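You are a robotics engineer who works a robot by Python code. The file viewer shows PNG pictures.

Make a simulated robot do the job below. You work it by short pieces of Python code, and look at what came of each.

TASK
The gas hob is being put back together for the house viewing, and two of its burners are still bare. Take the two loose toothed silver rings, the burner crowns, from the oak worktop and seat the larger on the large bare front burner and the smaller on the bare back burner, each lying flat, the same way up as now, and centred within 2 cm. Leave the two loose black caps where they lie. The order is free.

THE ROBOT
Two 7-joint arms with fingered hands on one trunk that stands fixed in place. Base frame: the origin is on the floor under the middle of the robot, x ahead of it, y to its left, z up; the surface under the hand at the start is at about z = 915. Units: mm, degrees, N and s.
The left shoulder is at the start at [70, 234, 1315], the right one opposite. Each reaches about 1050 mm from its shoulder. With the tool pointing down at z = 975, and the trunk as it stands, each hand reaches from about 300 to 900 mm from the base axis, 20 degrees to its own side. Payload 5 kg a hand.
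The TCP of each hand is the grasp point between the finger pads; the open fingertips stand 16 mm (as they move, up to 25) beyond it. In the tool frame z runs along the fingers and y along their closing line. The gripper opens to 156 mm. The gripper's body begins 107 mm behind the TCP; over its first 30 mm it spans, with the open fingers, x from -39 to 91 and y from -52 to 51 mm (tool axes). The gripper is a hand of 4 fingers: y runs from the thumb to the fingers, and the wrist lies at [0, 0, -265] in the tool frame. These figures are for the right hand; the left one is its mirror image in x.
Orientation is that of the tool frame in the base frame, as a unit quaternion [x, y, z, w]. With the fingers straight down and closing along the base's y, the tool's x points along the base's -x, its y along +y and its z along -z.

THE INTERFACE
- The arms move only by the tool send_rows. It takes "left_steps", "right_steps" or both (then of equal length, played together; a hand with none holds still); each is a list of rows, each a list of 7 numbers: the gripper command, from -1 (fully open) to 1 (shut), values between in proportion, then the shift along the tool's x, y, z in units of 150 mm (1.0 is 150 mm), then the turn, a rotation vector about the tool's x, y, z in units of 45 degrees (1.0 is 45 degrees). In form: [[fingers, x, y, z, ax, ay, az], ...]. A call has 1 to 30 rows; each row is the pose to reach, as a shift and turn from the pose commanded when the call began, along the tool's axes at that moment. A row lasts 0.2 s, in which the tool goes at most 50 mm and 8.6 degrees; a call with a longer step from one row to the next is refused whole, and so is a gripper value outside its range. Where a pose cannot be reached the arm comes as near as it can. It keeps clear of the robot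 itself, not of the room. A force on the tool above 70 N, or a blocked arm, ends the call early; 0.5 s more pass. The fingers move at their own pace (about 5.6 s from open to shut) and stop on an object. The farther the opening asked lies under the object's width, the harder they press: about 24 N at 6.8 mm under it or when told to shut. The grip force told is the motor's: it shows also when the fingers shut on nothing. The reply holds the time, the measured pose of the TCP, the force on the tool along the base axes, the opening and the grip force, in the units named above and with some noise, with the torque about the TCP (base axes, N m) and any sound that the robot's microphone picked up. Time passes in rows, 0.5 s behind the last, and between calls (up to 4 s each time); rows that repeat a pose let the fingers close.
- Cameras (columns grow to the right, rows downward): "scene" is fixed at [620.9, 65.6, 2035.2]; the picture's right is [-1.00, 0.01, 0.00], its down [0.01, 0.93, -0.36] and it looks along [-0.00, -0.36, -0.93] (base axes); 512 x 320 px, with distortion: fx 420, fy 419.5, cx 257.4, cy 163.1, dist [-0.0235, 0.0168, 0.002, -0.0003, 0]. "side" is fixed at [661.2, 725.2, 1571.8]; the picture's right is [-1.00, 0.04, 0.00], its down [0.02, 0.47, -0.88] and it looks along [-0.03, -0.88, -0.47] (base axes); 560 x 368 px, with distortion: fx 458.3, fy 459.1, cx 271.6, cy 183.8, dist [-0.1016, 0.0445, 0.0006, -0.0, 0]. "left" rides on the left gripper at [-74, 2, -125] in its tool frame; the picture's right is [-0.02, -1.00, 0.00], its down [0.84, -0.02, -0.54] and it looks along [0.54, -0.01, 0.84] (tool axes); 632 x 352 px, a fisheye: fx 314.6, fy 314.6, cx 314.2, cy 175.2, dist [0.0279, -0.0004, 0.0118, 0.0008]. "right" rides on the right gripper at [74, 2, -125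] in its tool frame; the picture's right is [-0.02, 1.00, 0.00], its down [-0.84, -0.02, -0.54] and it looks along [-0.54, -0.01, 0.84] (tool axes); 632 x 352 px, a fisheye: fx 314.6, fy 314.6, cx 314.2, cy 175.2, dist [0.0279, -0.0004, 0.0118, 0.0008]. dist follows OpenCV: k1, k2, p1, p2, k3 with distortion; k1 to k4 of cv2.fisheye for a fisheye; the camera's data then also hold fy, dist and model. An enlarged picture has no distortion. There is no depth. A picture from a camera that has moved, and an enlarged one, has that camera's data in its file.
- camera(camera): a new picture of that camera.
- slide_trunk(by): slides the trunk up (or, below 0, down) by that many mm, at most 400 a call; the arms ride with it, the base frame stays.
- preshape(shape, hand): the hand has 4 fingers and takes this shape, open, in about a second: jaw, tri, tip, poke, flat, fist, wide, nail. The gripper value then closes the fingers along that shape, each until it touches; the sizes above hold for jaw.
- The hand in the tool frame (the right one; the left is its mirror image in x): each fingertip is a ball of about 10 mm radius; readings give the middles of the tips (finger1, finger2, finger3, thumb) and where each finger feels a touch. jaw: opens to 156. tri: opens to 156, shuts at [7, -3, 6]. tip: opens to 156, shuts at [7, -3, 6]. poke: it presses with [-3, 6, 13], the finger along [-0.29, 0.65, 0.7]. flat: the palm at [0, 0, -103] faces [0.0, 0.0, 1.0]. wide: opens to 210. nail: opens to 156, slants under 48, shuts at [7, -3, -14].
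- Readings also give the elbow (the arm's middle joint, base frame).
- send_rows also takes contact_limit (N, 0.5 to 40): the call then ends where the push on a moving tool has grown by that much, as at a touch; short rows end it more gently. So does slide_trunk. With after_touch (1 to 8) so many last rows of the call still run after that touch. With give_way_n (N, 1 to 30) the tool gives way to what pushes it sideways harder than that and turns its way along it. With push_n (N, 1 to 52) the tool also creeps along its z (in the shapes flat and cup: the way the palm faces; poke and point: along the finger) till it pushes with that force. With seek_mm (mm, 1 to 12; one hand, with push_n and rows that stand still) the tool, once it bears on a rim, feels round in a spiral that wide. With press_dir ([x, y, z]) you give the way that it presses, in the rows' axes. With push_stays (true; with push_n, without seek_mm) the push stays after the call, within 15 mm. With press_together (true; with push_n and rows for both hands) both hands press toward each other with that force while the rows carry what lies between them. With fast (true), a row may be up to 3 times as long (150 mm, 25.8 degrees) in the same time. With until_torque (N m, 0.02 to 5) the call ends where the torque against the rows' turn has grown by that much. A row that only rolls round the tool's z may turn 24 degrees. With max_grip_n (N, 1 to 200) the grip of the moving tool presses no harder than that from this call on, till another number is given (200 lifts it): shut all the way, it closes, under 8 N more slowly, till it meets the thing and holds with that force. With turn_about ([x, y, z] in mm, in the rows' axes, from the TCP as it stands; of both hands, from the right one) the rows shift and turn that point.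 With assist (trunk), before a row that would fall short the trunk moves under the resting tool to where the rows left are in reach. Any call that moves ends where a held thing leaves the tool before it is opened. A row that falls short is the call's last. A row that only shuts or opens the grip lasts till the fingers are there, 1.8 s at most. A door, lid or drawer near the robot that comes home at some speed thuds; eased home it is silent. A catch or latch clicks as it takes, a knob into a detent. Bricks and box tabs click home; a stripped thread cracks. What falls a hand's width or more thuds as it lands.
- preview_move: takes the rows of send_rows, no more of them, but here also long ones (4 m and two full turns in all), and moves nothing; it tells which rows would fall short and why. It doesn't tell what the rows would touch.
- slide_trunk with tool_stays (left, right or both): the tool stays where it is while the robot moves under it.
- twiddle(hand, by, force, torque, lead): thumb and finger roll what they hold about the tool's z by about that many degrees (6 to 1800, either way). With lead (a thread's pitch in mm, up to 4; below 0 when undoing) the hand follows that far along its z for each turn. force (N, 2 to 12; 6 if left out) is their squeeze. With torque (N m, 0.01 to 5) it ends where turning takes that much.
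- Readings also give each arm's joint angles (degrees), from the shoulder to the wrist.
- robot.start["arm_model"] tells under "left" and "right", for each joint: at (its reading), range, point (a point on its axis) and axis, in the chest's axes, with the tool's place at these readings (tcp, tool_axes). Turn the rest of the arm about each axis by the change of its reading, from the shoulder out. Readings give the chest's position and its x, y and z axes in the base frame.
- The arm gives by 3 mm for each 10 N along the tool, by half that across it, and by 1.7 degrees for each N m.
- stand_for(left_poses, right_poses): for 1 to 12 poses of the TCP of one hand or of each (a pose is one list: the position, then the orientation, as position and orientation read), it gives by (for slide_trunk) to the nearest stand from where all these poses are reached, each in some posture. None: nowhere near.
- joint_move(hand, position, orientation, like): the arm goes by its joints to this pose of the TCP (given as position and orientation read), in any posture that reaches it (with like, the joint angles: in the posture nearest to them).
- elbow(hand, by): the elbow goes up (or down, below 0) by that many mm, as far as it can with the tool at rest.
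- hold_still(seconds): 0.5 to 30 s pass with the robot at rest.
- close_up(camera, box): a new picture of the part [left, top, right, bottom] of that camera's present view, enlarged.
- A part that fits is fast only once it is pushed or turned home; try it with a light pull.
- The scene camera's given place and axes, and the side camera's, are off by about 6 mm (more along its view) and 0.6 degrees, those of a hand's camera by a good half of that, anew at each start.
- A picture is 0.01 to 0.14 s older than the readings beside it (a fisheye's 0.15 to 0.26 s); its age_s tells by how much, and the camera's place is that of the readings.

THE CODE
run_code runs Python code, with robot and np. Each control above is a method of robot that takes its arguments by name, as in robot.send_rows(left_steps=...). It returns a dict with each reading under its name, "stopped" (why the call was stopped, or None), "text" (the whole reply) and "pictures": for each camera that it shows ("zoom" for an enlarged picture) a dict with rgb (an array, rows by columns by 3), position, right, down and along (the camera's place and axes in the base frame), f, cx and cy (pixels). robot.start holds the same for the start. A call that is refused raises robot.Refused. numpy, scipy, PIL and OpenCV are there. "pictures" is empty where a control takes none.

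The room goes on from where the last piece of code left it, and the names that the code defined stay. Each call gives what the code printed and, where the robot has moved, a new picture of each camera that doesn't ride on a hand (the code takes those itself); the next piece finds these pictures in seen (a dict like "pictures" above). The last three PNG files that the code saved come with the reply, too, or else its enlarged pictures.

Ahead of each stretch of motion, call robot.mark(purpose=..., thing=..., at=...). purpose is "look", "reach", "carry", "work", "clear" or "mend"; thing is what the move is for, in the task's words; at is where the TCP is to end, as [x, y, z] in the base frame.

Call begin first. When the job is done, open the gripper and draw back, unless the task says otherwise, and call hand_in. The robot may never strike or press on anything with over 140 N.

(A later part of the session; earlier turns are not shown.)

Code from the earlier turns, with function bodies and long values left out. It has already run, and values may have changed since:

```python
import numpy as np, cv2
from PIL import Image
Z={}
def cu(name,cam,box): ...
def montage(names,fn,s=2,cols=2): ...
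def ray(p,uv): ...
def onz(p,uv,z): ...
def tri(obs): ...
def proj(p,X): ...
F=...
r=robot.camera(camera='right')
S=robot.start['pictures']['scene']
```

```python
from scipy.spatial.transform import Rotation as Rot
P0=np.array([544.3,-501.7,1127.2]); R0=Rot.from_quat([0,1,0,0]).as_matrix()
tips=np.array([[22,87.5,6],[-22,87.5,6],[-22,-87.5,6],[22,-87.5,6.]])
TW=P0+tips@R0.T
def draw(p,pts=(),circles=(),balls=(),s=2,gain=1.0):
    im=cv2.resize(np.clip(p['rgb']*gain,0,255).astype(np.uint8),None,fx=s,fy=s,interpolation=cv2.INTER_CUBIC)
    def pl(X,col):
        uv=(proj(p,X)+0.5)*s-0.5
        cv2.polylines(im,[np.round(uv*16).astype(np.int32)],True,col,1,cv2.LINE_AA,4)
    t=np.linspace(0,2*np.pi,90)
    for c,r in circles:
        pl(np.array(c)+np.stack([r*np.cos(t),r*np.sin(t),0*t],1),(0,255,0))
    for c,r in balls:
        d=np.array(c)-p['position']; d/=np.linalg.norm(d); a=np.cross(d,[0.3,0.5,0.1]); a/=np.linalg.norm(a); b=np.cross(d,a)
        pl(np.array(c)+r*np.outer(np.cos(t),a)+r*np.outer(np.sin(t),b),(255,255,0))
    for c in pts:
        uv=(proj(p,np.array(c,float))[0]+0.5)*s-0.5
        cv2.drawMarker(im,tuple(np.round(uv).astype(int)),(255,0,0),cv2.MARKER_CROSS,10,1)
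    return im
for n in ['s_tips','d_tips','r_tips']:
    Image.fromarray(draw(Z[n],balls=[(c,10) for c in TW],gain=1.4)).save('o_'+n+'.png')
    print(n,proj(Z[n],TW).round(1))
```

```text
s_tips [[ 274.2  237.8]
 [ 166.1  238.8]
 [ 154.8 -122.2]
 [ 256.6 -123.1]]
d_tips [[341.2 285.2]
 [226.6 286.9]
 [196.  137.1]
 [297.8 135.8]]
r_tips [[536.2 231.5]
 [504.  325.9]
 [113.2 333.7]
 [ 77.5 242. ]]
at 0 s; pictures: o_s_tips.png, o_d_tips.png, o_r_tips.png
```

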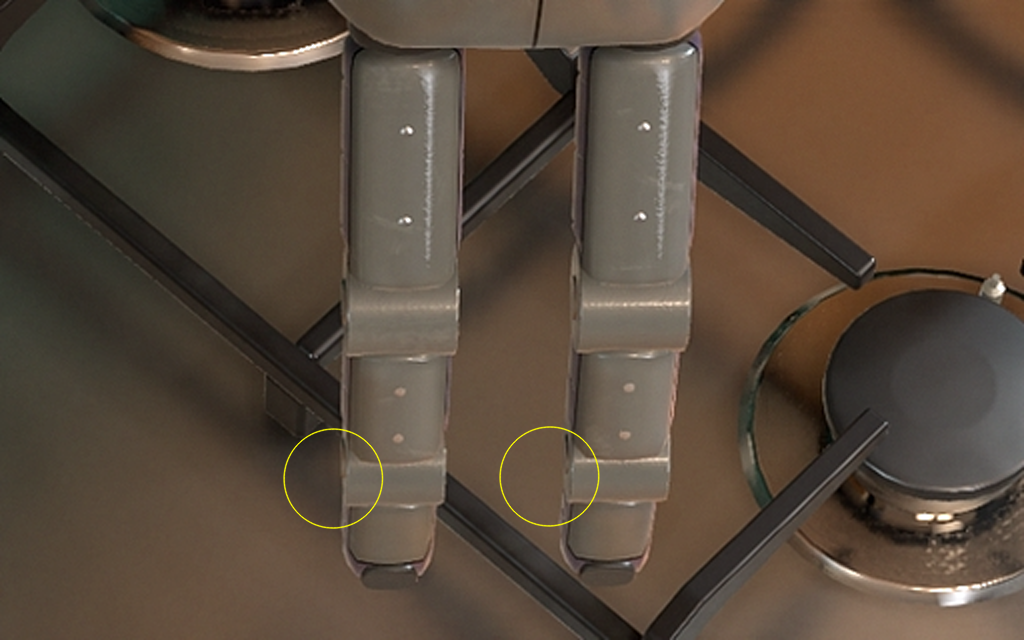

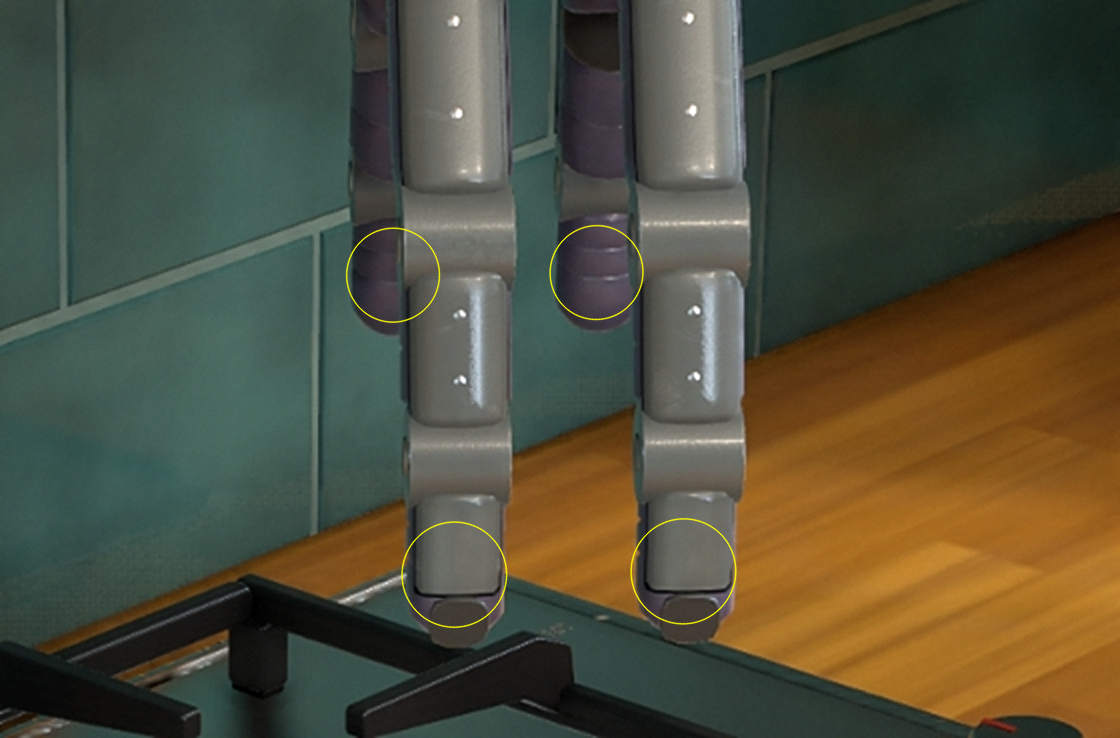

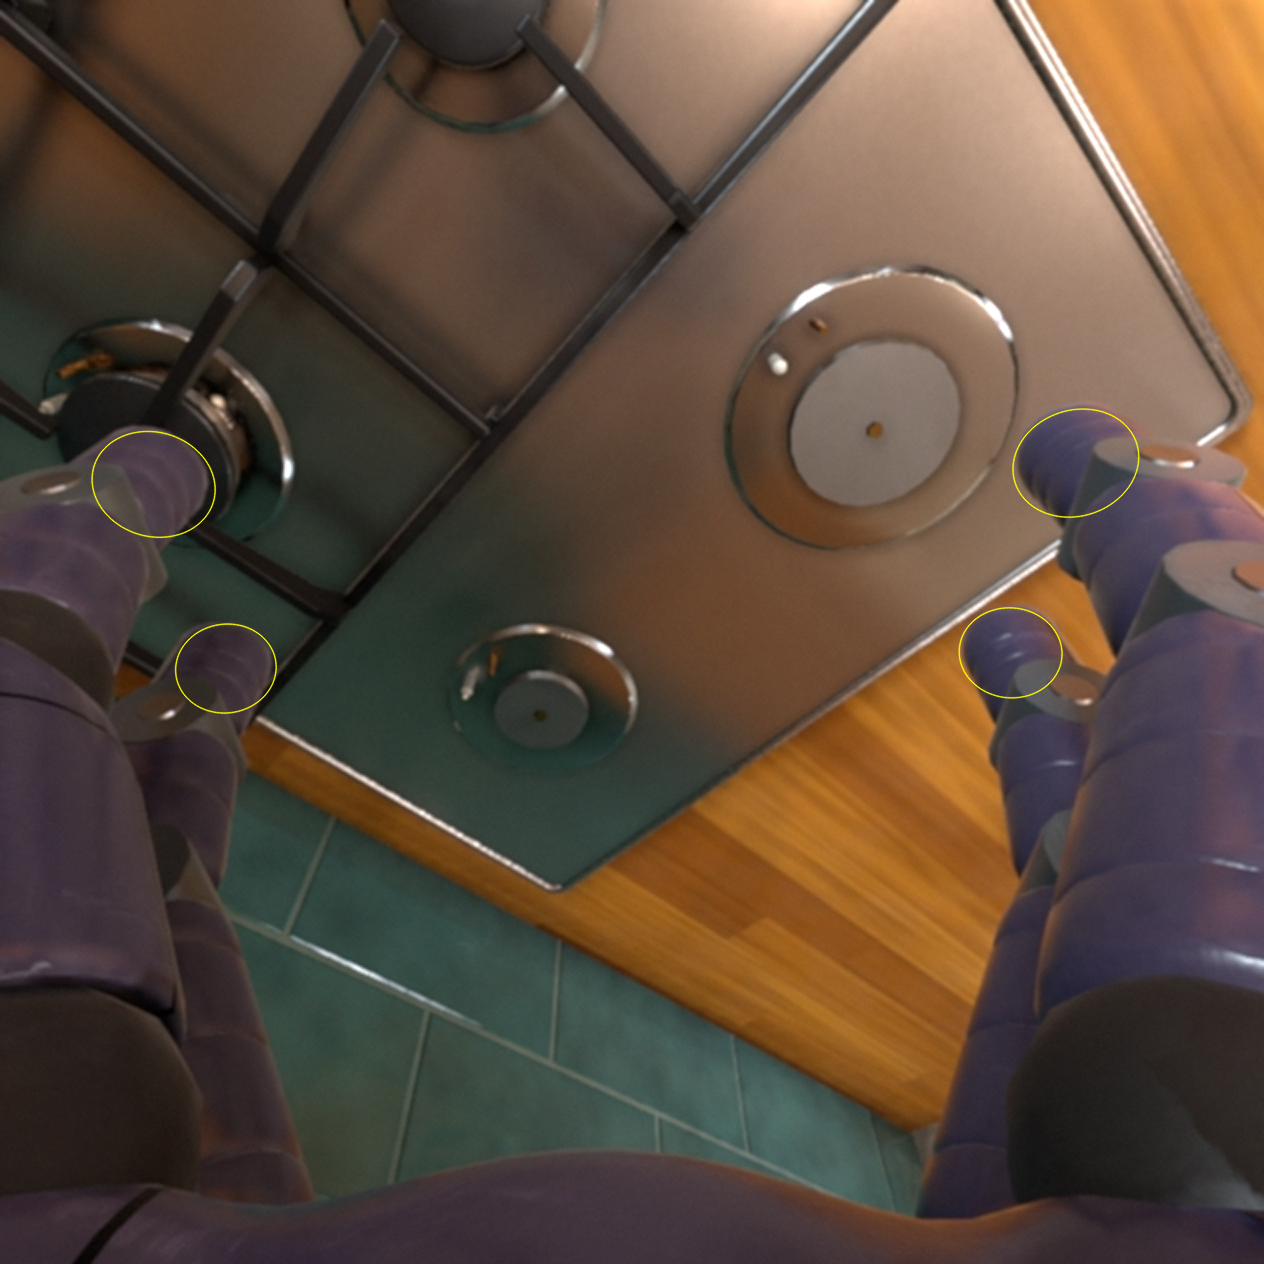

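```python
from scipy.optimize import least_squares
CAL={'s':np.zeros(6),'d':np.zeros(6),'r':np.zeros(6)}
def corr(p,c):
    # c: shift (mm) and turn (deg) in the camera's own axes
    A=np.stack([p['right'],p['down'],p['along']],1)
    U,_,Vt=np.linalg.svd(A); A=U@Vt
    q=dict(p); q['position']=np.array(p['position'])+A@c[:3]
    B=A@Rot.from_rotvec(np.radians(c[3:])).as_matrix()
    q['right'],q['down'],q['along']=B.T
    return q
known=[('s_tips',(303,266.5),TW[0],3),('s_tips',(194,267.5),TW[1],3),
('d_tips',(343,292),TW[0],3),('d_tips',(228.5,294),TW[1],3),('d_tips',(196,144),TW[2],3),('d_tips',(298,142.5),TW[3],3),
('r_tips',(537.2,230),TW[0],1.5),('r_tips',(504.5,324.9),TW[1],1.5),('r_tips',(112.2,332.2),TW[2],1.5),('r_tips',(75.5,239),TW[3],1.5)]
keys=list(F)
def res(x):
    cal={'s':x[0:6],'d':x[6:12],'r':x[12:18]}
    out=[cal['s']/[4,4,8,.4,.4,.4],cal['d']/[4,4,8,.4,.4,.4],cal['r']/[2,2,4,.22,.22,.22]]
    for n,uv,X,s in known: out.append((proj(corr(Z[n],cal[n[0]]),X)[0]-uv)/s)
    for i,k in enumerate(keys):
        X=x[18+3*i:21+3*i]
        for n,uv in F[k]: out.append((proj(corr(Z[n],cal[n[0]]),X)[0]-uv)/1.2)
    Xs=x[18:].reshape(-1,3)
    out.append([(Xs[0,2]-Xs[1,2])/0.3,(Xs[2,2]-Xs[3,2])/0.3,(Xs[4,2]-Xs[5,2])/.3,(Xs[6,2]-Xs[7,2])/.5])
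    return np.concatenate(out)
x0=np.concatenate([np.zeros(18)]+[tri(F[k])[0] for k in keys])
sol=least_squares(res,x0)
CAL={'s':sol.x[0:6],'d':sol.x[6:12],'r':sol.x[12:18]}
print({k:v.round(2) for k,v in CAL.items()},sol.cost)
cov=np.sqrt(np.diag(np.linalg.inv(sol.jac.T@sol.jac)))
PT={k:sol.x[18+3*i:21+3*i] for i,k in enumerate(keys)}
for i,k in enumerate(keys): print(k,PT[k].round(1),cov[18+3*i:21+3*i].round(1))
def C(n): return corr(Z[n],CAL[n[0]])
def stack(ims,fn,cols=2):
    h=max(i.shape[0] for i in ims); w=max(i.shape[1] for i in ims)
    rows=(len(ims)+cols-1)//cols
    M=np.zeros((rows*h,cols*w,3),np.uint8)
    for k,i in enumerate(ims):
        M[(k//cols)*h:(k//cols)*h+i.shape[0],(k%cols)*w:(k%cols)*w+i.shape[1]]=i
    Image.fromarray(M).save(fn)
dz=lambda z:np.array([0,0,z])
b=PT['bigring'];s_=PT['smallring']
cb=[(b,45.3),(b,38.8),(b-dz(15),45.3)]; cs=[(s_,34.5),(s_,28),(s_-dz(15),34.5)]
stack([draw(C('s_bigr'),circles=cb,gain=1.5),draw(C('s_smallr'),circles=cs,gain=1.5),draw(C('d_bigr'),circles=cb,gain=1.5),draw(C('d_smallr'),circles=cs,gain=1.5)],'m1.png')
b=PT['bigjet'];s_=PT['smalljet']
cb=[(b-dz(3),37.8),(b-dz(8),37.8),(b-dz(10),64)]; cs=[(s_-dz(3),27),(s_-dz(8),27),(s_-dz(10),53)]
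stack([draw(C('s_bigb'),circles=cb,gain=1.5),draw(C('s_smallb'),circles=cs,gain=1.5),draw(C('d_bigb'),circles=cb,gain=1.5),draw(C('d_smallb'),circles=cs,gain=1.5)],'m2.png')
```

```text
{'s': array([-3.58, -3.33, -1.61,  0.44, -0.45,  0.07]), 'd': array([ 2.36,  0.21, -2.47,  0.12, -0.12, -0.06]), 'r': array([ 0.23,  0.82,  0.97,  0.08, -0.02,  0.03])} 5.556693998632034
bigjet [ 582.  -380.9  927.5] [0.7 0.7 1.2]
smalljet [ 749.7 -547.6  927.5] [1.2 0.9 1.2]
bigign [ 551.7 -428.8  934.8] [0.6 0.7 1.2]
smallign [ 727.4 -587.4  934.8] [1.1 1.  1.2]
bigth [ 536.2 -413.1  935.9] [0.6 0.7 1.1]
smallth [ 711.6 -571.4  936. ] [1.  0.9 1.2]
bigring [ 864.8 -177.7  923.3] [1.7 1.7 1.9]
smallring [804.9 -93.4 923.4] [1.5 1.9 1.9]
at 0 s; pictures: none, as the robot has not moved
```

View /workdir/runs/start0/m1.png

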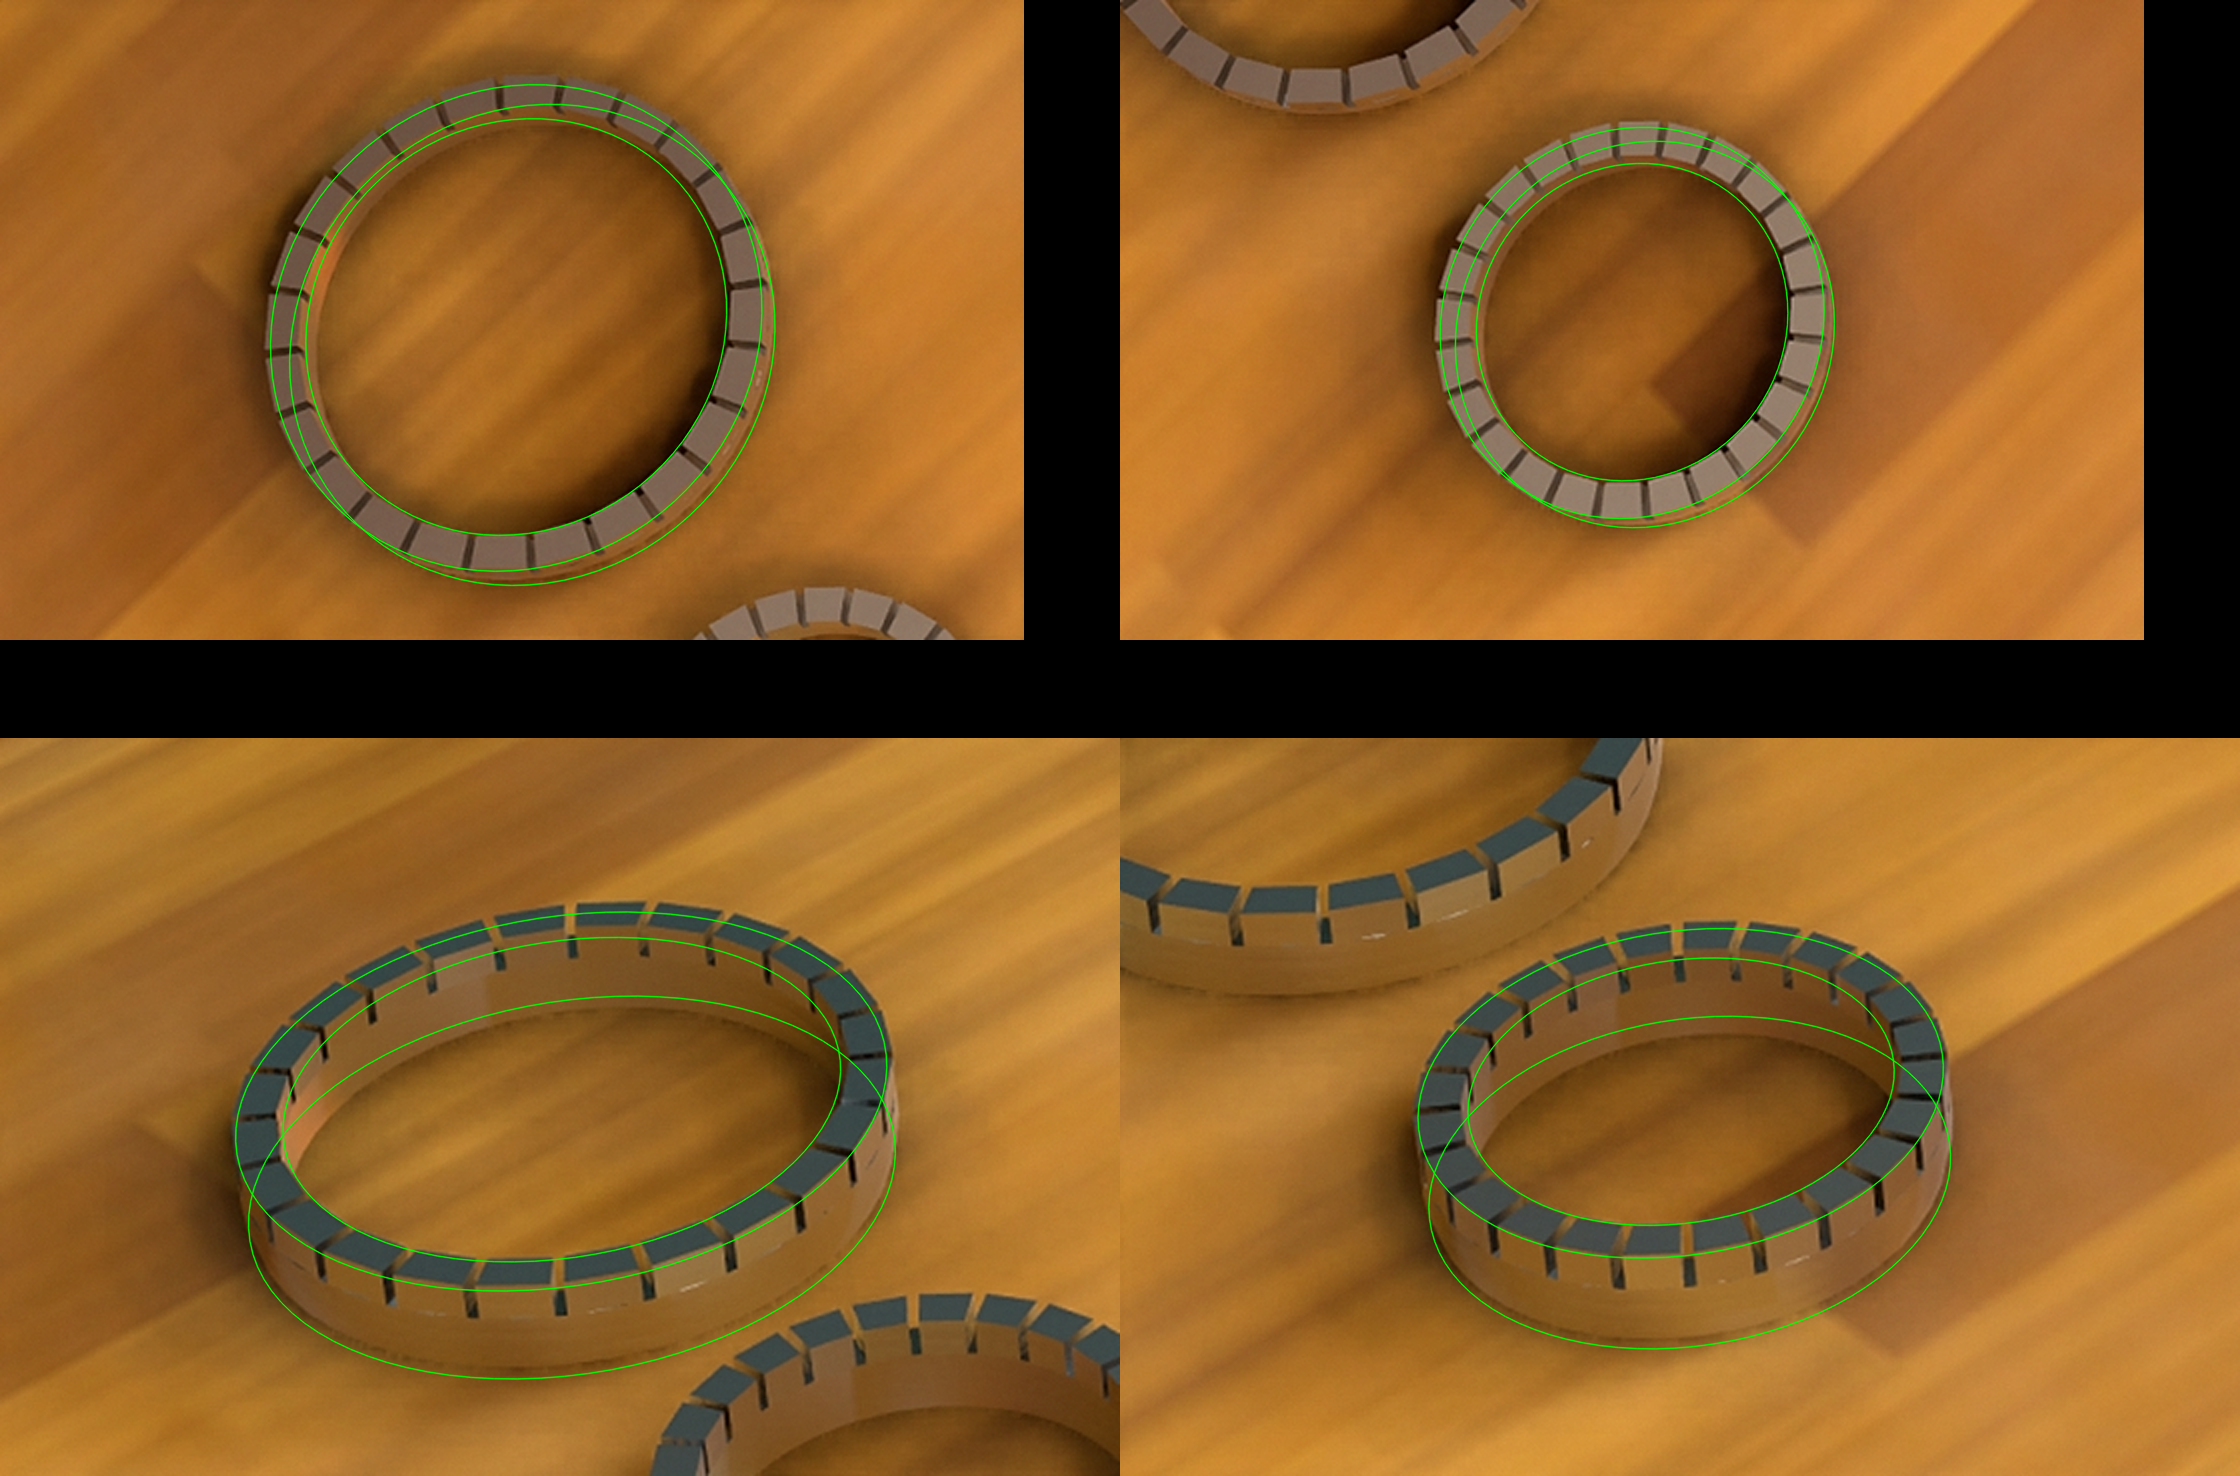

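View /workdir/runs/start0/m2.png

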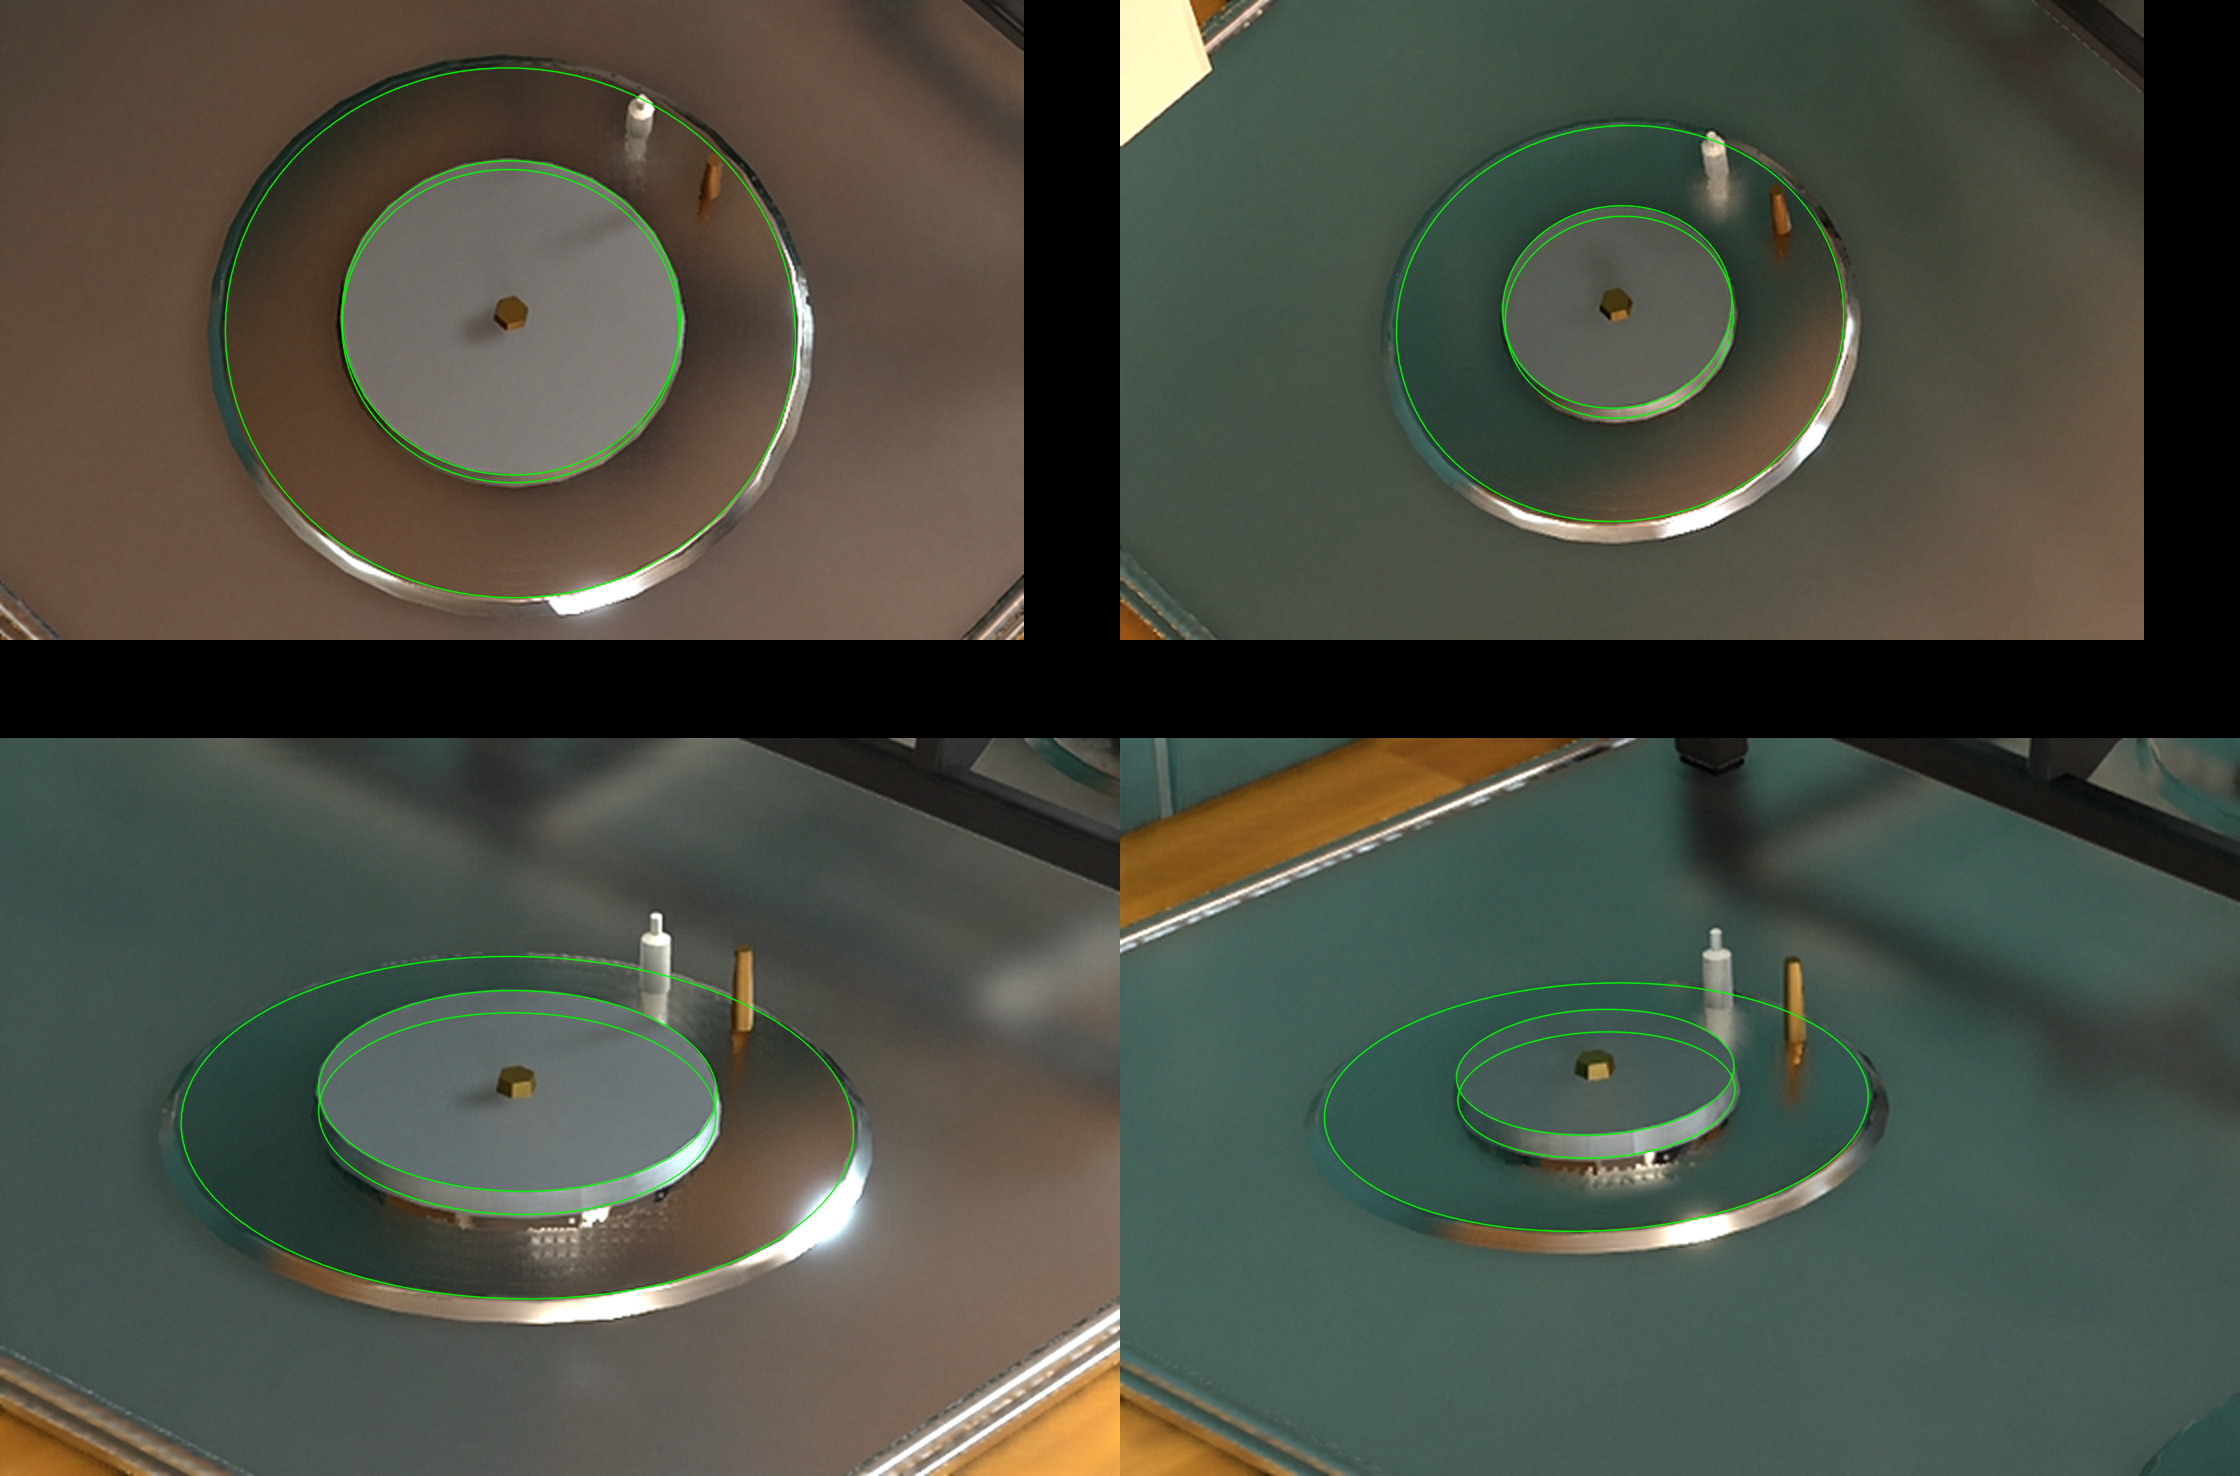

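```python
def ori(yaw,tilt=0,tdir=None):
    # fingers down, turned by yaw about base z; tilt leans the fingers outward toward direction tdir (default: yaw)
    if tdir is None: tdir=yaw
    ax=np.array([np.sin(np.radians(tdir)),-np.cos(np.radians(tdir)),0])
    return Rot.from_rotvec(ax*np.radians(tilt))*Rot.from_euler('z',yaw,degrees=True)*Rot.from_quat([0,1,0,0])
print(ori(0,10).as_matrix().round(2))
Pc=P0.copy(); Rc=Rot.from_quat([0,1,0,0])
def g(gap): return float(np.clip(1-2*gap/156,-1,1))
def row(P,R,gr):
    return [gr]+list(Rc.inv().apply(np.array(P)-Pc)/150)+list(np.degrees((Rc.inv()*R).as_rotvec())/45)
def pose(P,R): return [float(v) for v in list(P)+list(R.as_quat())]
for yaw in [0,20,46]:
  for t in [0,2,4,6,8,10]:
    r=robot.stand_for(right_poses=[pose([865,-178,936],ori(yaw,t))])
    print(yaw,t,r['text'])
for P,R in [([805,-93,936],ori(-35)),([750,-548,945],ori(46)),([582,-381,945],ori(46))]:
    print(P,robot.stand_for(right_poses=[pose(P,R)])['text'])
    print(robot.preview_move(right_steps=[row(P,R,0)])['text'])
```

```text
[[-0.98  0.    0.17]
 [ 0.    1.    0.  ]
 [-0.17  0.   -0.98]]
0 0 by: None
0 2 by: None
0 4 by: None
0 6 by: None
0 8 by: None
0 10 by: None
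20 0 by: None
20 2 by: None
20 4 by: None
20 6 by: None
20 8 by: None
20 10 by: None
46 0 by: None
46 2 by: None
46 4 by: None
46 6 by: None
46 8 by: None
46 10 by: None
[805, -93, 936] by: None
right hand would fall short: row 1 (row 1: joint 1, 2 at its end (1 is at the shoulder); short by 176.0 mm and 12.0 degrees; another posture of the arm reaches the last pose; with assist the robot looks for a place from which the rows are in reach)
right fingertips at the last pose, as now bent (base frame): [[837.0, -9.0, 930.0], [873.0, -34.0, 930.0], [773.0, -177.0, 930.0], [737.0, -152.0, 930.0]]
[750, -548, 945] by: None
right hand would fall short: row 1 (row 1: joint 1, 2 at its end (1 is at the shoulder); short by 31.0 mm and 5.0 degrees; another posture of the arm reaches the last pose; with assist the robot looks for a place from which the rows are in reach)
right fingertips at the last pose, as now bent (base frame): [[672.0, -504.0, 939.0], [703.0, -472.0, 939.0], [828.0, -593.0, 939.0], [797.0, -624.0, 939.0]]
[582, -381, 945] by: 0.0
every row is in reach
right fingertips at the last pose, as now bent (base frame): [[504.0, -336.0, 939.0], [535.0, -305.0, 939.0], [660.0, -426.0, 939.0], [629.0, -457.0, 939.0]]
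at 0 s; pictures: scene, side
```

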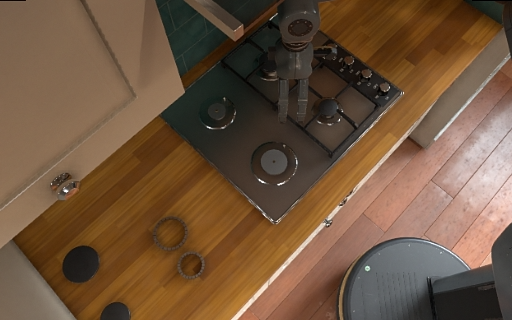

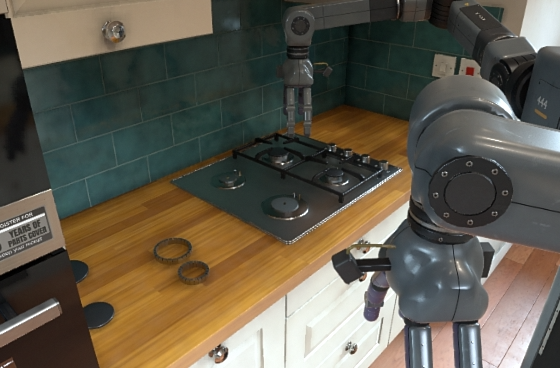

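```python
AM=robot.start['arm_model']['right']
CH=np.array([0.3,0.1,1314.3])
q0=np.array(AM['at']); RG=np.array(AM['range'])
AX=np.array(AM['axis']); AX/=np.linalg.norm(AX,axis=1)[:,None]; AP=np.array(AM['point'])
TR=Rot.from_matrix(np.array(AM['tool_axes']).T).as_matrix()
def rod(a,t):
    K=np.array([[0,-a[2],a[1]],[a[2],0,-a[0]],[-a[1],a[0],0]]); return np.eye(3)+np.sin(t)*K+(1-np.cos(t))*K@K
def fk(q,trunk=0):
    R=np.eye(3); t=np.zeros(3); pts=[]
    for i in range(7):
        pts.append(R@AP[i]+t)
        Ri=rod(AX[i],np.radians(q[i]-q0[i])); t=t+R@(AP[i]-Ri@AP[i]); R=R@Ri
    o=CH+[0,0,trunk]
    return R@np.array(AM['tcp'])+t+o,R@TR,np.array(pts)+o
def ik(P,R,qi,trunk=0,w=0.01,m=2):
    Rm=R.as_matrix()
    def f(q):
        p,r,_=fk(q,trunk)
        return np.concatenate([p-P,300*Rot.from_matrix(r@Rm.T).as_rotvec(),w*(q-qi)])
    s=least_squares(f,np.clip(qi,RG[:,0]+m+.1,RG[:,1]-m-.1),bounds=(RG[:,0]+m,RG[:,1]-m),max_nfev=80)
    return s.x,np.linalg.norm(s.fun[:3]),np.degrees(np.linalg.norm(s.fun[3:6])/300)
rng=np.random.default_rng(0)
for name,P,R in [('small',[805,-93,936],ori(-35)),('big',[865,-178,936],ori(0)),('big4',[865,-178,936],ori(0,4)),('back',[750,-548,945],ori(46)),('front',[582,-381,945],ori(46))]:
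    print(name)
    out=[]
    for k in range(14):
        qi=rng.uniform(RG[:,0],RG[:,1]); qi[0]=rng.uniform(20,120); qi[1]=rng.uniform(0,70); qi[3]=50
        q,e,a=ik(np.array(P),R,qi,w=0.003)
        out.append((e+5*a,q,e,a))
    for _,q,e,a in sorted(out,key=lambda o:o[0])[:7]: print('  ',q.round(),round(e,1),round(a,1),fk(q)[2][3].round())
```

```text
small
   [  95.    4. -145.   31.  -38.   70.  139.] 0.0 0.0 [ 423. -240. 1319.]
   [ 60. -21.  34.  46. 140.  97. 117.] 0.0 0.0 [ 374. -125. 1173.]
   [  92.    6. -131.   29.  -52.   73.  141.] 0.0 0.0 [ 423. -247. 1304.]
   [  87.   12. -103.   51.   97.  -77.  -16.] 0.0 0.0 [ 420. -273. 1290.]
   [ 59. -10. -17.  40.  10. -99. -36.] 0.0 0.0 [ 382. -162. 1165.]
   [ 66.   6. -57.  48.  52. -94. -22.] 0.0 0.0 [ 399. -245. 1188.]
   [ 60. -19.  30.  45. 145.  98. 119.] 0.0 0.0 [ 376. -135. 1169.]
big
   [ 82.   1. -93.  19.  90. -80. -72.] 9.9 1.6 [ 419. -209. 1264.]
   [ 82.   1. -93.  19.  90. -80. -72.] 9.9 1.6 [ 419. -209. 1264.]
   [ 82.   1. -93.  19.  90. -80. -72.] 9.9 1.6 [ 419. -209. 1264.]
   [82. -9. 92. 19. 90. 80. 80.] 9.9 1.7 [ 419. -209. 1264.]
   [82. -9. 92. 19. 90. 80. 80.] 9.9 1.7 [ 419. -209. 1264.]
   [  78.    2.  -18.    7. -162.   82.   90.] 15.1 2.5 [ 421. -237. 1272.]
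   [  78.    2.  -18.    7. -162.   82.   90.] 15.1 2.5 [ 421. -237. 1273.]
big4
   [  84.    4. -101.   23.   97.  -76.  -70.] 0.0 0.0 [ 420. -223. 1270.]
   [ 79.   3. -81.  22.  77. -80. -71.] 0.0 0.0 [ 418. -220. 1255.]
   [ 84. -11. 105.  22.  78.  75.  79.] 0.0 0.0 [ 419. -197. 1272.]
   [ 78.  -9.  70.  18. 111.  80.  81.] 0.0 0.0 [ 417. -212. 1252.]
   [ 85.  -8. 114.  18.  69.  74.  81.] 0.0 0.0 [ 420. -214. 1273.]
   [ 78.   1. -72.  19.  68. -80. -73.] 0.0 0.0 [ 416. -206. 1252.]
   [ 78.  -8.  70.  18. 112.  80.  81.] 0.0 0.0 [ 417. -213. 1253.]
back
   [  68.   45.  -63.   50.   71.  -89. -134.] 0.0 0.0 [ 325. -462. 1229.]
   [ 78.   2.  86.  51. 102.  86.  -8.] 0.0 0.0 [ 413. -275. 1245.]
   [  65.   39.  -31.   30. -136.   92.   24.] 0.0 0.0 [ 337. -443. 1219.]
   [ 74.   3.  77.  50. 111.  90.  -7.] 0.0 0.0 [ 407. -281. 1223.]
   [101.  12. 134.  48.  48.  67.  -2.] 0.0 0.0 [ 408. -327. 1357.]
   [  90.   43. -119.   28.  -63.   76.   26.] 0.0 0.0 [ 345. -454. 1296.]
   [  60.   17.   10.   38.   -1.  -99. -156.] 0.0 0.0 [ 375. -341. 1174.]
front
   [  17.   41.  -12.  110.   47. -113. -112.] 0.0 0.0 [ 181. -458. 1065.]
   [  22.   55.  -24.  111.   61. -103. -105.] 0.0 0.0 [ 177. -515. 1130.]
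   [ 63.  72. -71.  93. -99.  84.  64.] 0.0 0.0 [ 200. -557. 1260.]
   [ 81.  74. -94. 112.  83. -79. -97.] 0.0 0.0 [ 196. -562. 1292.]
   [ 59.  73. -69. 112.  78. -85. -98.] 0.0 0.0 [ 189. -561. 1256.]
   [ 105.   70. -121.   92.  -86.   72.   64.] 0.0 0.0 [ 216. -554. 1335.]
   [  35.   67.  -41.  112.   71.  -93. -100.] 0.0 0.0 [ 181. -547. 1197.]
at 0 s; pictures: none, as the robot has not moved
```

```python
for trunk in [0,-60,-110]:
  for fam,qi in [('nat',[80,10,-85,20,-92,85,90]),('mid',[78,2,-30,10,-150,82,90]),('flip',[82,1,-93,25,90,-80,-72])]:
    for t in np.arange(0,12,0.5):
        q,e,a=ik(np.array([865,-178,936]),ori(4,t),np.array(qi,float),trunk,w=0.02,m=4)
        if e<0.3: break
    print(trunk,fam,t,q.round())
for t in [3,4,5,6,7,8,10]:
    print(t,robot.preview_move(right_steps=[row([865,-178,936],ori(4,t),0)])['text'].split('\n')[0])
import inspect
print([m for m in dir(robot) if not m.startswith('_')])
```

```text
0 nat 6.5 [ 81.   5. -86.   8. -94.  75.  89.]
0 mid 6.0 [  78.    3.  -29.    8. -151.   78.   87.]
0 flip 4.0 [ 82.   4. -93.  24.  89. -77. -74.]
-60 nat 5.0 [ 86.   5. -86.   8. -94.  81.  88.]
-60 mid 4.5 [  83.    3.  -27.    6. -152.   84.   86.]
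-60 flip 2.5 [ 86.   3. -92.  22.  90. -83. -75.]
-110 nat 4.5 [ 89.   5. -86.   7. -94.  85.  88.]
-110 mid 4.0 [  86.    2.  -22.    7. -157.   88.   86.]
-110 flip 2.0 [ 90.   2. -91.  19.  91. -88. -76.]
3 right hand would fall short: row 1 (row 1: joint 1, 2 at its end (1 is at the shoulder); short by 174.0 mm and 2.0 degrees; the last pose is in reach with the trunk moved by -50.0 mm; with assist the robot looks for a place from which the rows are in reach)
4 right hand would fall short: row 1 (row 1: joint 1, 2 at its end (1 is at the shoulder); short by 172.0 mm and 2.0 degrees; another posture of the arm reaches the last pose; with assist the robot looks for a place from which the rows are in reach)
5 right hand would fall short: row 1 (row 1: joint 1, 2 at its end (1 is at the shoulder); short by 169.0 mm and 2.0 degrees; another posture of the arm reaches the last pose; with assist the robot looks for a place from which the rows are in reach)
6 right hand would fall short: row 1 (row 1: joint 1, 2 at its end (1 is at the shoulder); short by 166.0 mm and 2.0 degrees; another posture of the arm reaches the last pose; with assist the robot looks for a place from which the rows are in reach)
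7 right hand would fall short: row 1 (row 1: joint 1, 2 at its end (1 is at the shoulder); short by 162.0 mm and 2.0 degrees; another posture of the arm reaches the last pose; with assist the robot looks for a place from which the rows are in reach)
8 right hand would fall short: row 1 (row 1: joint 1, 2 at its end (1 is at the shoulder); short by 160.0 mm and 3.0 degrees; another posture of the arm reaches the last pose; with assist the robot looks for a place from which the rows are in reach)
10 right hand would fall short: row 1 (row 1: joint 1, 2 at its end (1 is at the shoulder); short by 154.0 mm and 3.0 degrees; another posture of the arm reaches the last pose; with assist the robot looks for a place from which the rows are in reach)
['Refused', 'start']
at 0 s; pictures: scene, side
```

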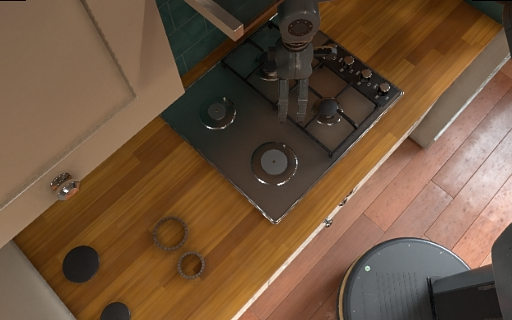

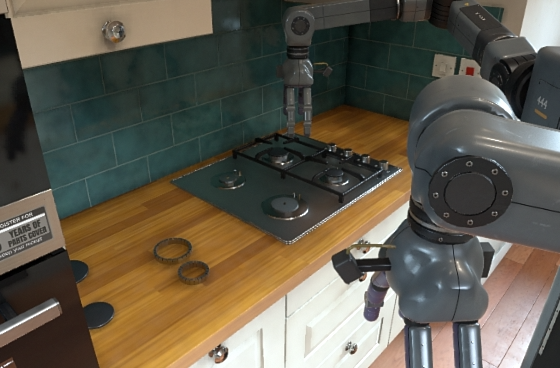

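```python
Ppre=np.array([805,-93,1000.])
for j3 in [-60,-75,-90,-105]:
    qi=np.array([88,15,j3,35,-180-j3,88,135.])
    q1,e,a=ik(Ppre,ori(-35),qi,-100,w=0.02)
    print('like',q1.round(1),round(e,2))
    for s in np.linspace(0,1,9):
        p,r,pts=fk(q0+(q1-q0)*s,-100)
        print('   ',p.round(),'tilt',round(np.degrees(np.arccos(-r[2,2])),1),'elbow',pts[3].round(),'wrist',pts[5].round(),'lowtip',round((p+tips@r.T)[:,2].min()-10))
```

```text
like [  85.2    9.6  -60.6   32.1 -117.1  100.6  143.7] 0.0
    [ 544. -502. 1027.] tilt 0.0 elbow [ 126. -559. 1338.] wrist [ 544. -502. 1292.] lowtip 1011
    [ 545. -568. 1001.] tilt 7.0 elbow [ 101. -581. 1267.] wrist [ 526. -594. 1264.] lowtip 975
    [ 556. -587.  948.] tilt 13.4 elbow [ 108. -584. 1192.] wrist [ 528. -642. 1205.] lowtip 912
    [ 589. -556.  890.] tilt 19.2 elbow [ 146. -567. 1127.] wrist [ 564. -639. 1140.] lowtip 845
    [ 640. -483.  851.] tilt 23.2 elbow [ 206. -532. 1084.] wrist [ 627. -586. 1094.] lowtip 801
    [ 697. -384.  843.] tilt 24.1 elbow [ 277. -481. 1071.] wrist [ 701. -491. 1084.] lowtip 795
    [ 747. -276.  868.] tilt 20.8 elbow [ 345. -417. 1091.] wrist [ 766. -368. 1115.] lowtip 826
    [ 784. -176.  922.] tilt 12.7 elbow [ 397. -343. 1137.] wrist [ 804. -231. 1180.] lowtip 891
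    [ 805.  -93. 1000.] tilt 0.0 elbow [ 421. -264. 1201.] wrist [ 805.  -93. 1265.] lowtip 984
like [  89.3   10.8  -74.8   31.3 -103.2   97.2  144.6] 0.0
    [ 544. -502. 1027.] tilt 0.0 elbow [ 126. -559. 1338.] wrist [ 544. -502. 1292.] lowtip 1011
    [ 541. -564.  995.] tilt 7.9 elbow [ 101. -581. 1267.] wrist [ 525. -597. 1257.] lowtip 967
    [ 552. -575.  937.] tilt 15.7 elbow [ 108. -584. 1192.] wrist [ 528. -643. 1192.] lowtip 897
    [ 585. -535.  877.] tilt 22.5 elbow [ 147. -567. 1128.] wrist [ 566. -635. 1122.] lowtip 828
    [ 636. -455.  839.] tilt 26.9 elbow [ 209. -532. 1088.] wrist [ 631. -575. 1075.] lowtip 786
    [ 691. -354.  834.] tilt 27.6 elbow [ 281. -482. 1078.] wrist [ 705. -476. 1069.] lowtip 783
    [ 739. -251.  862.] tilt 23.4 elbow [ 349. -418. 1102.] wrist [ 768. -353. 1104.] lowtip 818
    [ 777. -162.  918.] tilt 14.1 elbow [ 399. -346. 1152.] wrist [ 804. -221. 1174.] lowtip 886
    [ 805.  -93. 1000.] tilt 0.0 elbow [ 421. -268. 1219.] wrist [ 805.  -93. 1265.] lowtip 984
like [ 93.6  11.2 -89.2  31.1 -89.4  93.7 144.9] 0.0
    [ 544. -502. 1027.] tilt 0.0 elbow [ 126. -559. 1338.] wrist [ 544. -502. 1292.] lowtip 1011
    [ 538. -560.  988.] tilt 9.2 elbow [ 100. -581. 1267.] wrist [ 524. -600. 1250.] lowtip 958
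    [ 548. -563.  925.] tilt 18.3 elbow [ 109. -584. 1192.] wrist [ 528. -643. 1176.] lowtip 881
    [ 581. -513.  864.] tilt 26.1 elbow [ 149. -567. 1128.] wrist [ 568. -628. 1102.] lowtip 811
    [ 631. -426.  828.] tilt 31.0 elbow [ 213. -531. 1090.] wrist [ 634. -562. 1055.] lowtip 771
    [ 683. -323.  825.] tilt 31.4 elbow [ 286. -481. 1084.] wrist [ 708. -458. 1051.] lowtip 771
    [ 729. -225.  854.] tilt 26.3 elbow [ 353. -417. 1112.] wrist [ 769. -336. 1091.] lowtip 809
    [ 770. -147.  912.] tilt 15.6 elbow [ 401. -346. 1167.] wrist [ 803. -210. 1167.] lowtip 880
    [ 805.  -93. 1000.] tilt 0.0 elbow [ 420. -270. 1237.] wrist [ 805.  -93. 1265.] lowtip 984
like [  97.8   10.9 -103.7   31.4  -75.6   90.3  144.6] 0.0
    [ 544. -502. 1027.] tilt 0.0 elbow [ 126. -559. 1338.] wrist [ 544. -502. 1292.] lowtip 1011
    [ 535. -555.  981.] tilt 10.6 elbow [ 100. -581. 1266.] wrist [ 523. -602. 1241.] lowtip 949
    [ 544. -548.  913.] tilt 21.2 elbow [ 109. -583. 1190.] wrist [ 528. -642. 1160.] lowtip 865
    [ 577. -488.  851.] tilt 30.0 elbow [ 151. -566. 1127.] wrist [ 570. -620. 1080.] lowtip 794
    [ 625. -394.  817.] tilt 35.3 elbow [ 217. -530. 1091.] wrist [ 637. -546. 1033.] lowtip 757
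    [ 673. -289.  816.] tilt 35.3 elbow [ 292. -478. 1089.] wrist [ 710. -438. 1032.] lowtip 760
    [ 718. -198.  846.] tilt 29.3 elbow [ 358. -415. 1122.] wrist [ 769. -317. 1077.] lowtip 799
    [ 761. -133.  905.] tilt 17.2 elbow [ 404. -343. 1181.] wrist [ 802. -200. 1157.] lowtip 872
    [ 805.  -93. 1000.] tilt 0.0 elbow [ 419. -269. 1254.] wrist [ 805.  -93. 1265.] lowtip 984
at 0 s; pictures: none, as the robot has not moved
```

```python
def pv(wps):
    r=robot.preview_move(right_steps=[row(P,R,0) for P,R in wps]); return r
r=pv([([544,-502,1010],ori(0)),(Ppre,ori(-35))]); print({k:v for k,v in r.items() if k!='pictures'})
for via in [[500,-502,1010],[450,-502,1010],[500,-560,1010],[450,-400,1010],[500,-400,1010],[582,-381,1000],[500,-300,1010],[400,-300,1010],[544,-300,1127],[500,-200,1100],[600,-100,1100],[450,-100,1050]]:
    print(via,pv([(via,ori(-5)),(Ppre,ori(-35))])['text'].split('\n')[0][:170])
```

```text
{'stopped': None, 'text': 'right hand would fall short: row 2 (row 2: joint 1, 2 at its end (1 is at the shoulder); short by 160.0 mm and 11.0 degrees; another posture of the arm reaches the last pose; with assist the robot looks for a place from which the rows are in reach)\nright fingertips at the last pose, as now bent (base frame): [[837.0, -9.0, 994.0], [873.0, -34.0, 994.0], [773.0, -177.0, 994.0], [737.0, -152.0, 994.0]]', 'right hand would fall short': 'row 2 (row 2: joint 1, 2 at its end (1 is at the shoulder); short by 160.0 mm and 11.0 degrees; another posture of the arm reaches the last pose; with assist the robot looks for a place from which the rows are in reach)', 'right fingertips at the last pose, as now bent (base frame)': [[837.0, -9.0, 994.0], [873.0, -34.0, 994.0], [773.0, -177.0, 994.0], [737.0, -152.0, 994.0]]}
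[500, -502, 1010] right hand would fall short: row 2 (row 2: joint 1, 2 at its end (1 is at the shoulder); short by 157.0 mm and 9.0 degrees; another posture of the arm reaches the last po
[450, -502, 1010] right hand would fall short: row 2 (row 2: joint 1, 2 at its end (1 is at the shoulder); short by 152.0 mm and 8.0 degrees; another posture of the arm reaches the last po
[500, -560, 1010] right hand would fall short: row 2 (row 2: joint 1, 2 at its end (1 is at the shoulder); short by 161.0 mm and 9.0 degrees; another posture of the arm reaches the last po
[450, -400, 1010] right hand would fall short: row 2 (row 2: joint 1, 2 at its end (1 is at the shoulder); short by 148.0 mm and 9.0 degrees; another posture of the arm reaches the last po
[500, -400, 1010] right hand would fall short: row 2 (row 2: joint 1, 2 at its end (1 is at the shoulder); short by 148.0 mm and 10.0 degrees; another posture of the arm reaches the last p
[582, -381, 1000] right hand would fall short: row 2 (row 2: joint 1, 2 at its end (1 is at the shoulder); short by 155.0 mm and 12.0 degrees; another posture of the arm reaches the last p
[500, -300, 1010] right hand would fall short: row 2 (row 2: joint 1, 2 at its end (1 is at the shoulder); short by 145.0 mm and 11.0 degrees; another posture of the arm reaches the last p
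[400, -300, 1010] right hand would fall short: row 2 (row 2: joint 1, 2 at its end (1 is at the shoulder); short by 148.0 mm and 10.0 degrees; another posture of the arm reaches the last p
[544, -300, 1127] right hand would fall short: row 2 (row 2: joint 1, 2 at its end (1 is at the shoulder); short by 140.0 mm and 11.0 degrees; another posture of the arm reaches the last p
[500, -200, 1100] right hand would fall short: row 2 (row 2: joint 1, 2 at its end (1 is at the shoulder); short by 146.0 mm and 13.0 degrees; another posture of the arm reaches the last p
[600, -100, 1100] right hand would fall short: row 2 (row 2: joint 1, 2 at its end (1 is at the shoulder); short by 177.0 mm and 23.0 degrees; another posture of the arm reaches the last p
[450, -100, 1050] right hand would fall short: row 2 (row 2: joint 1, 2 at its end (1 is at the shoulder); short by 179.0 mm and 15.0 degrees; another posture of the arm reaches the last p
at 0 s; pictures: scene, side
```

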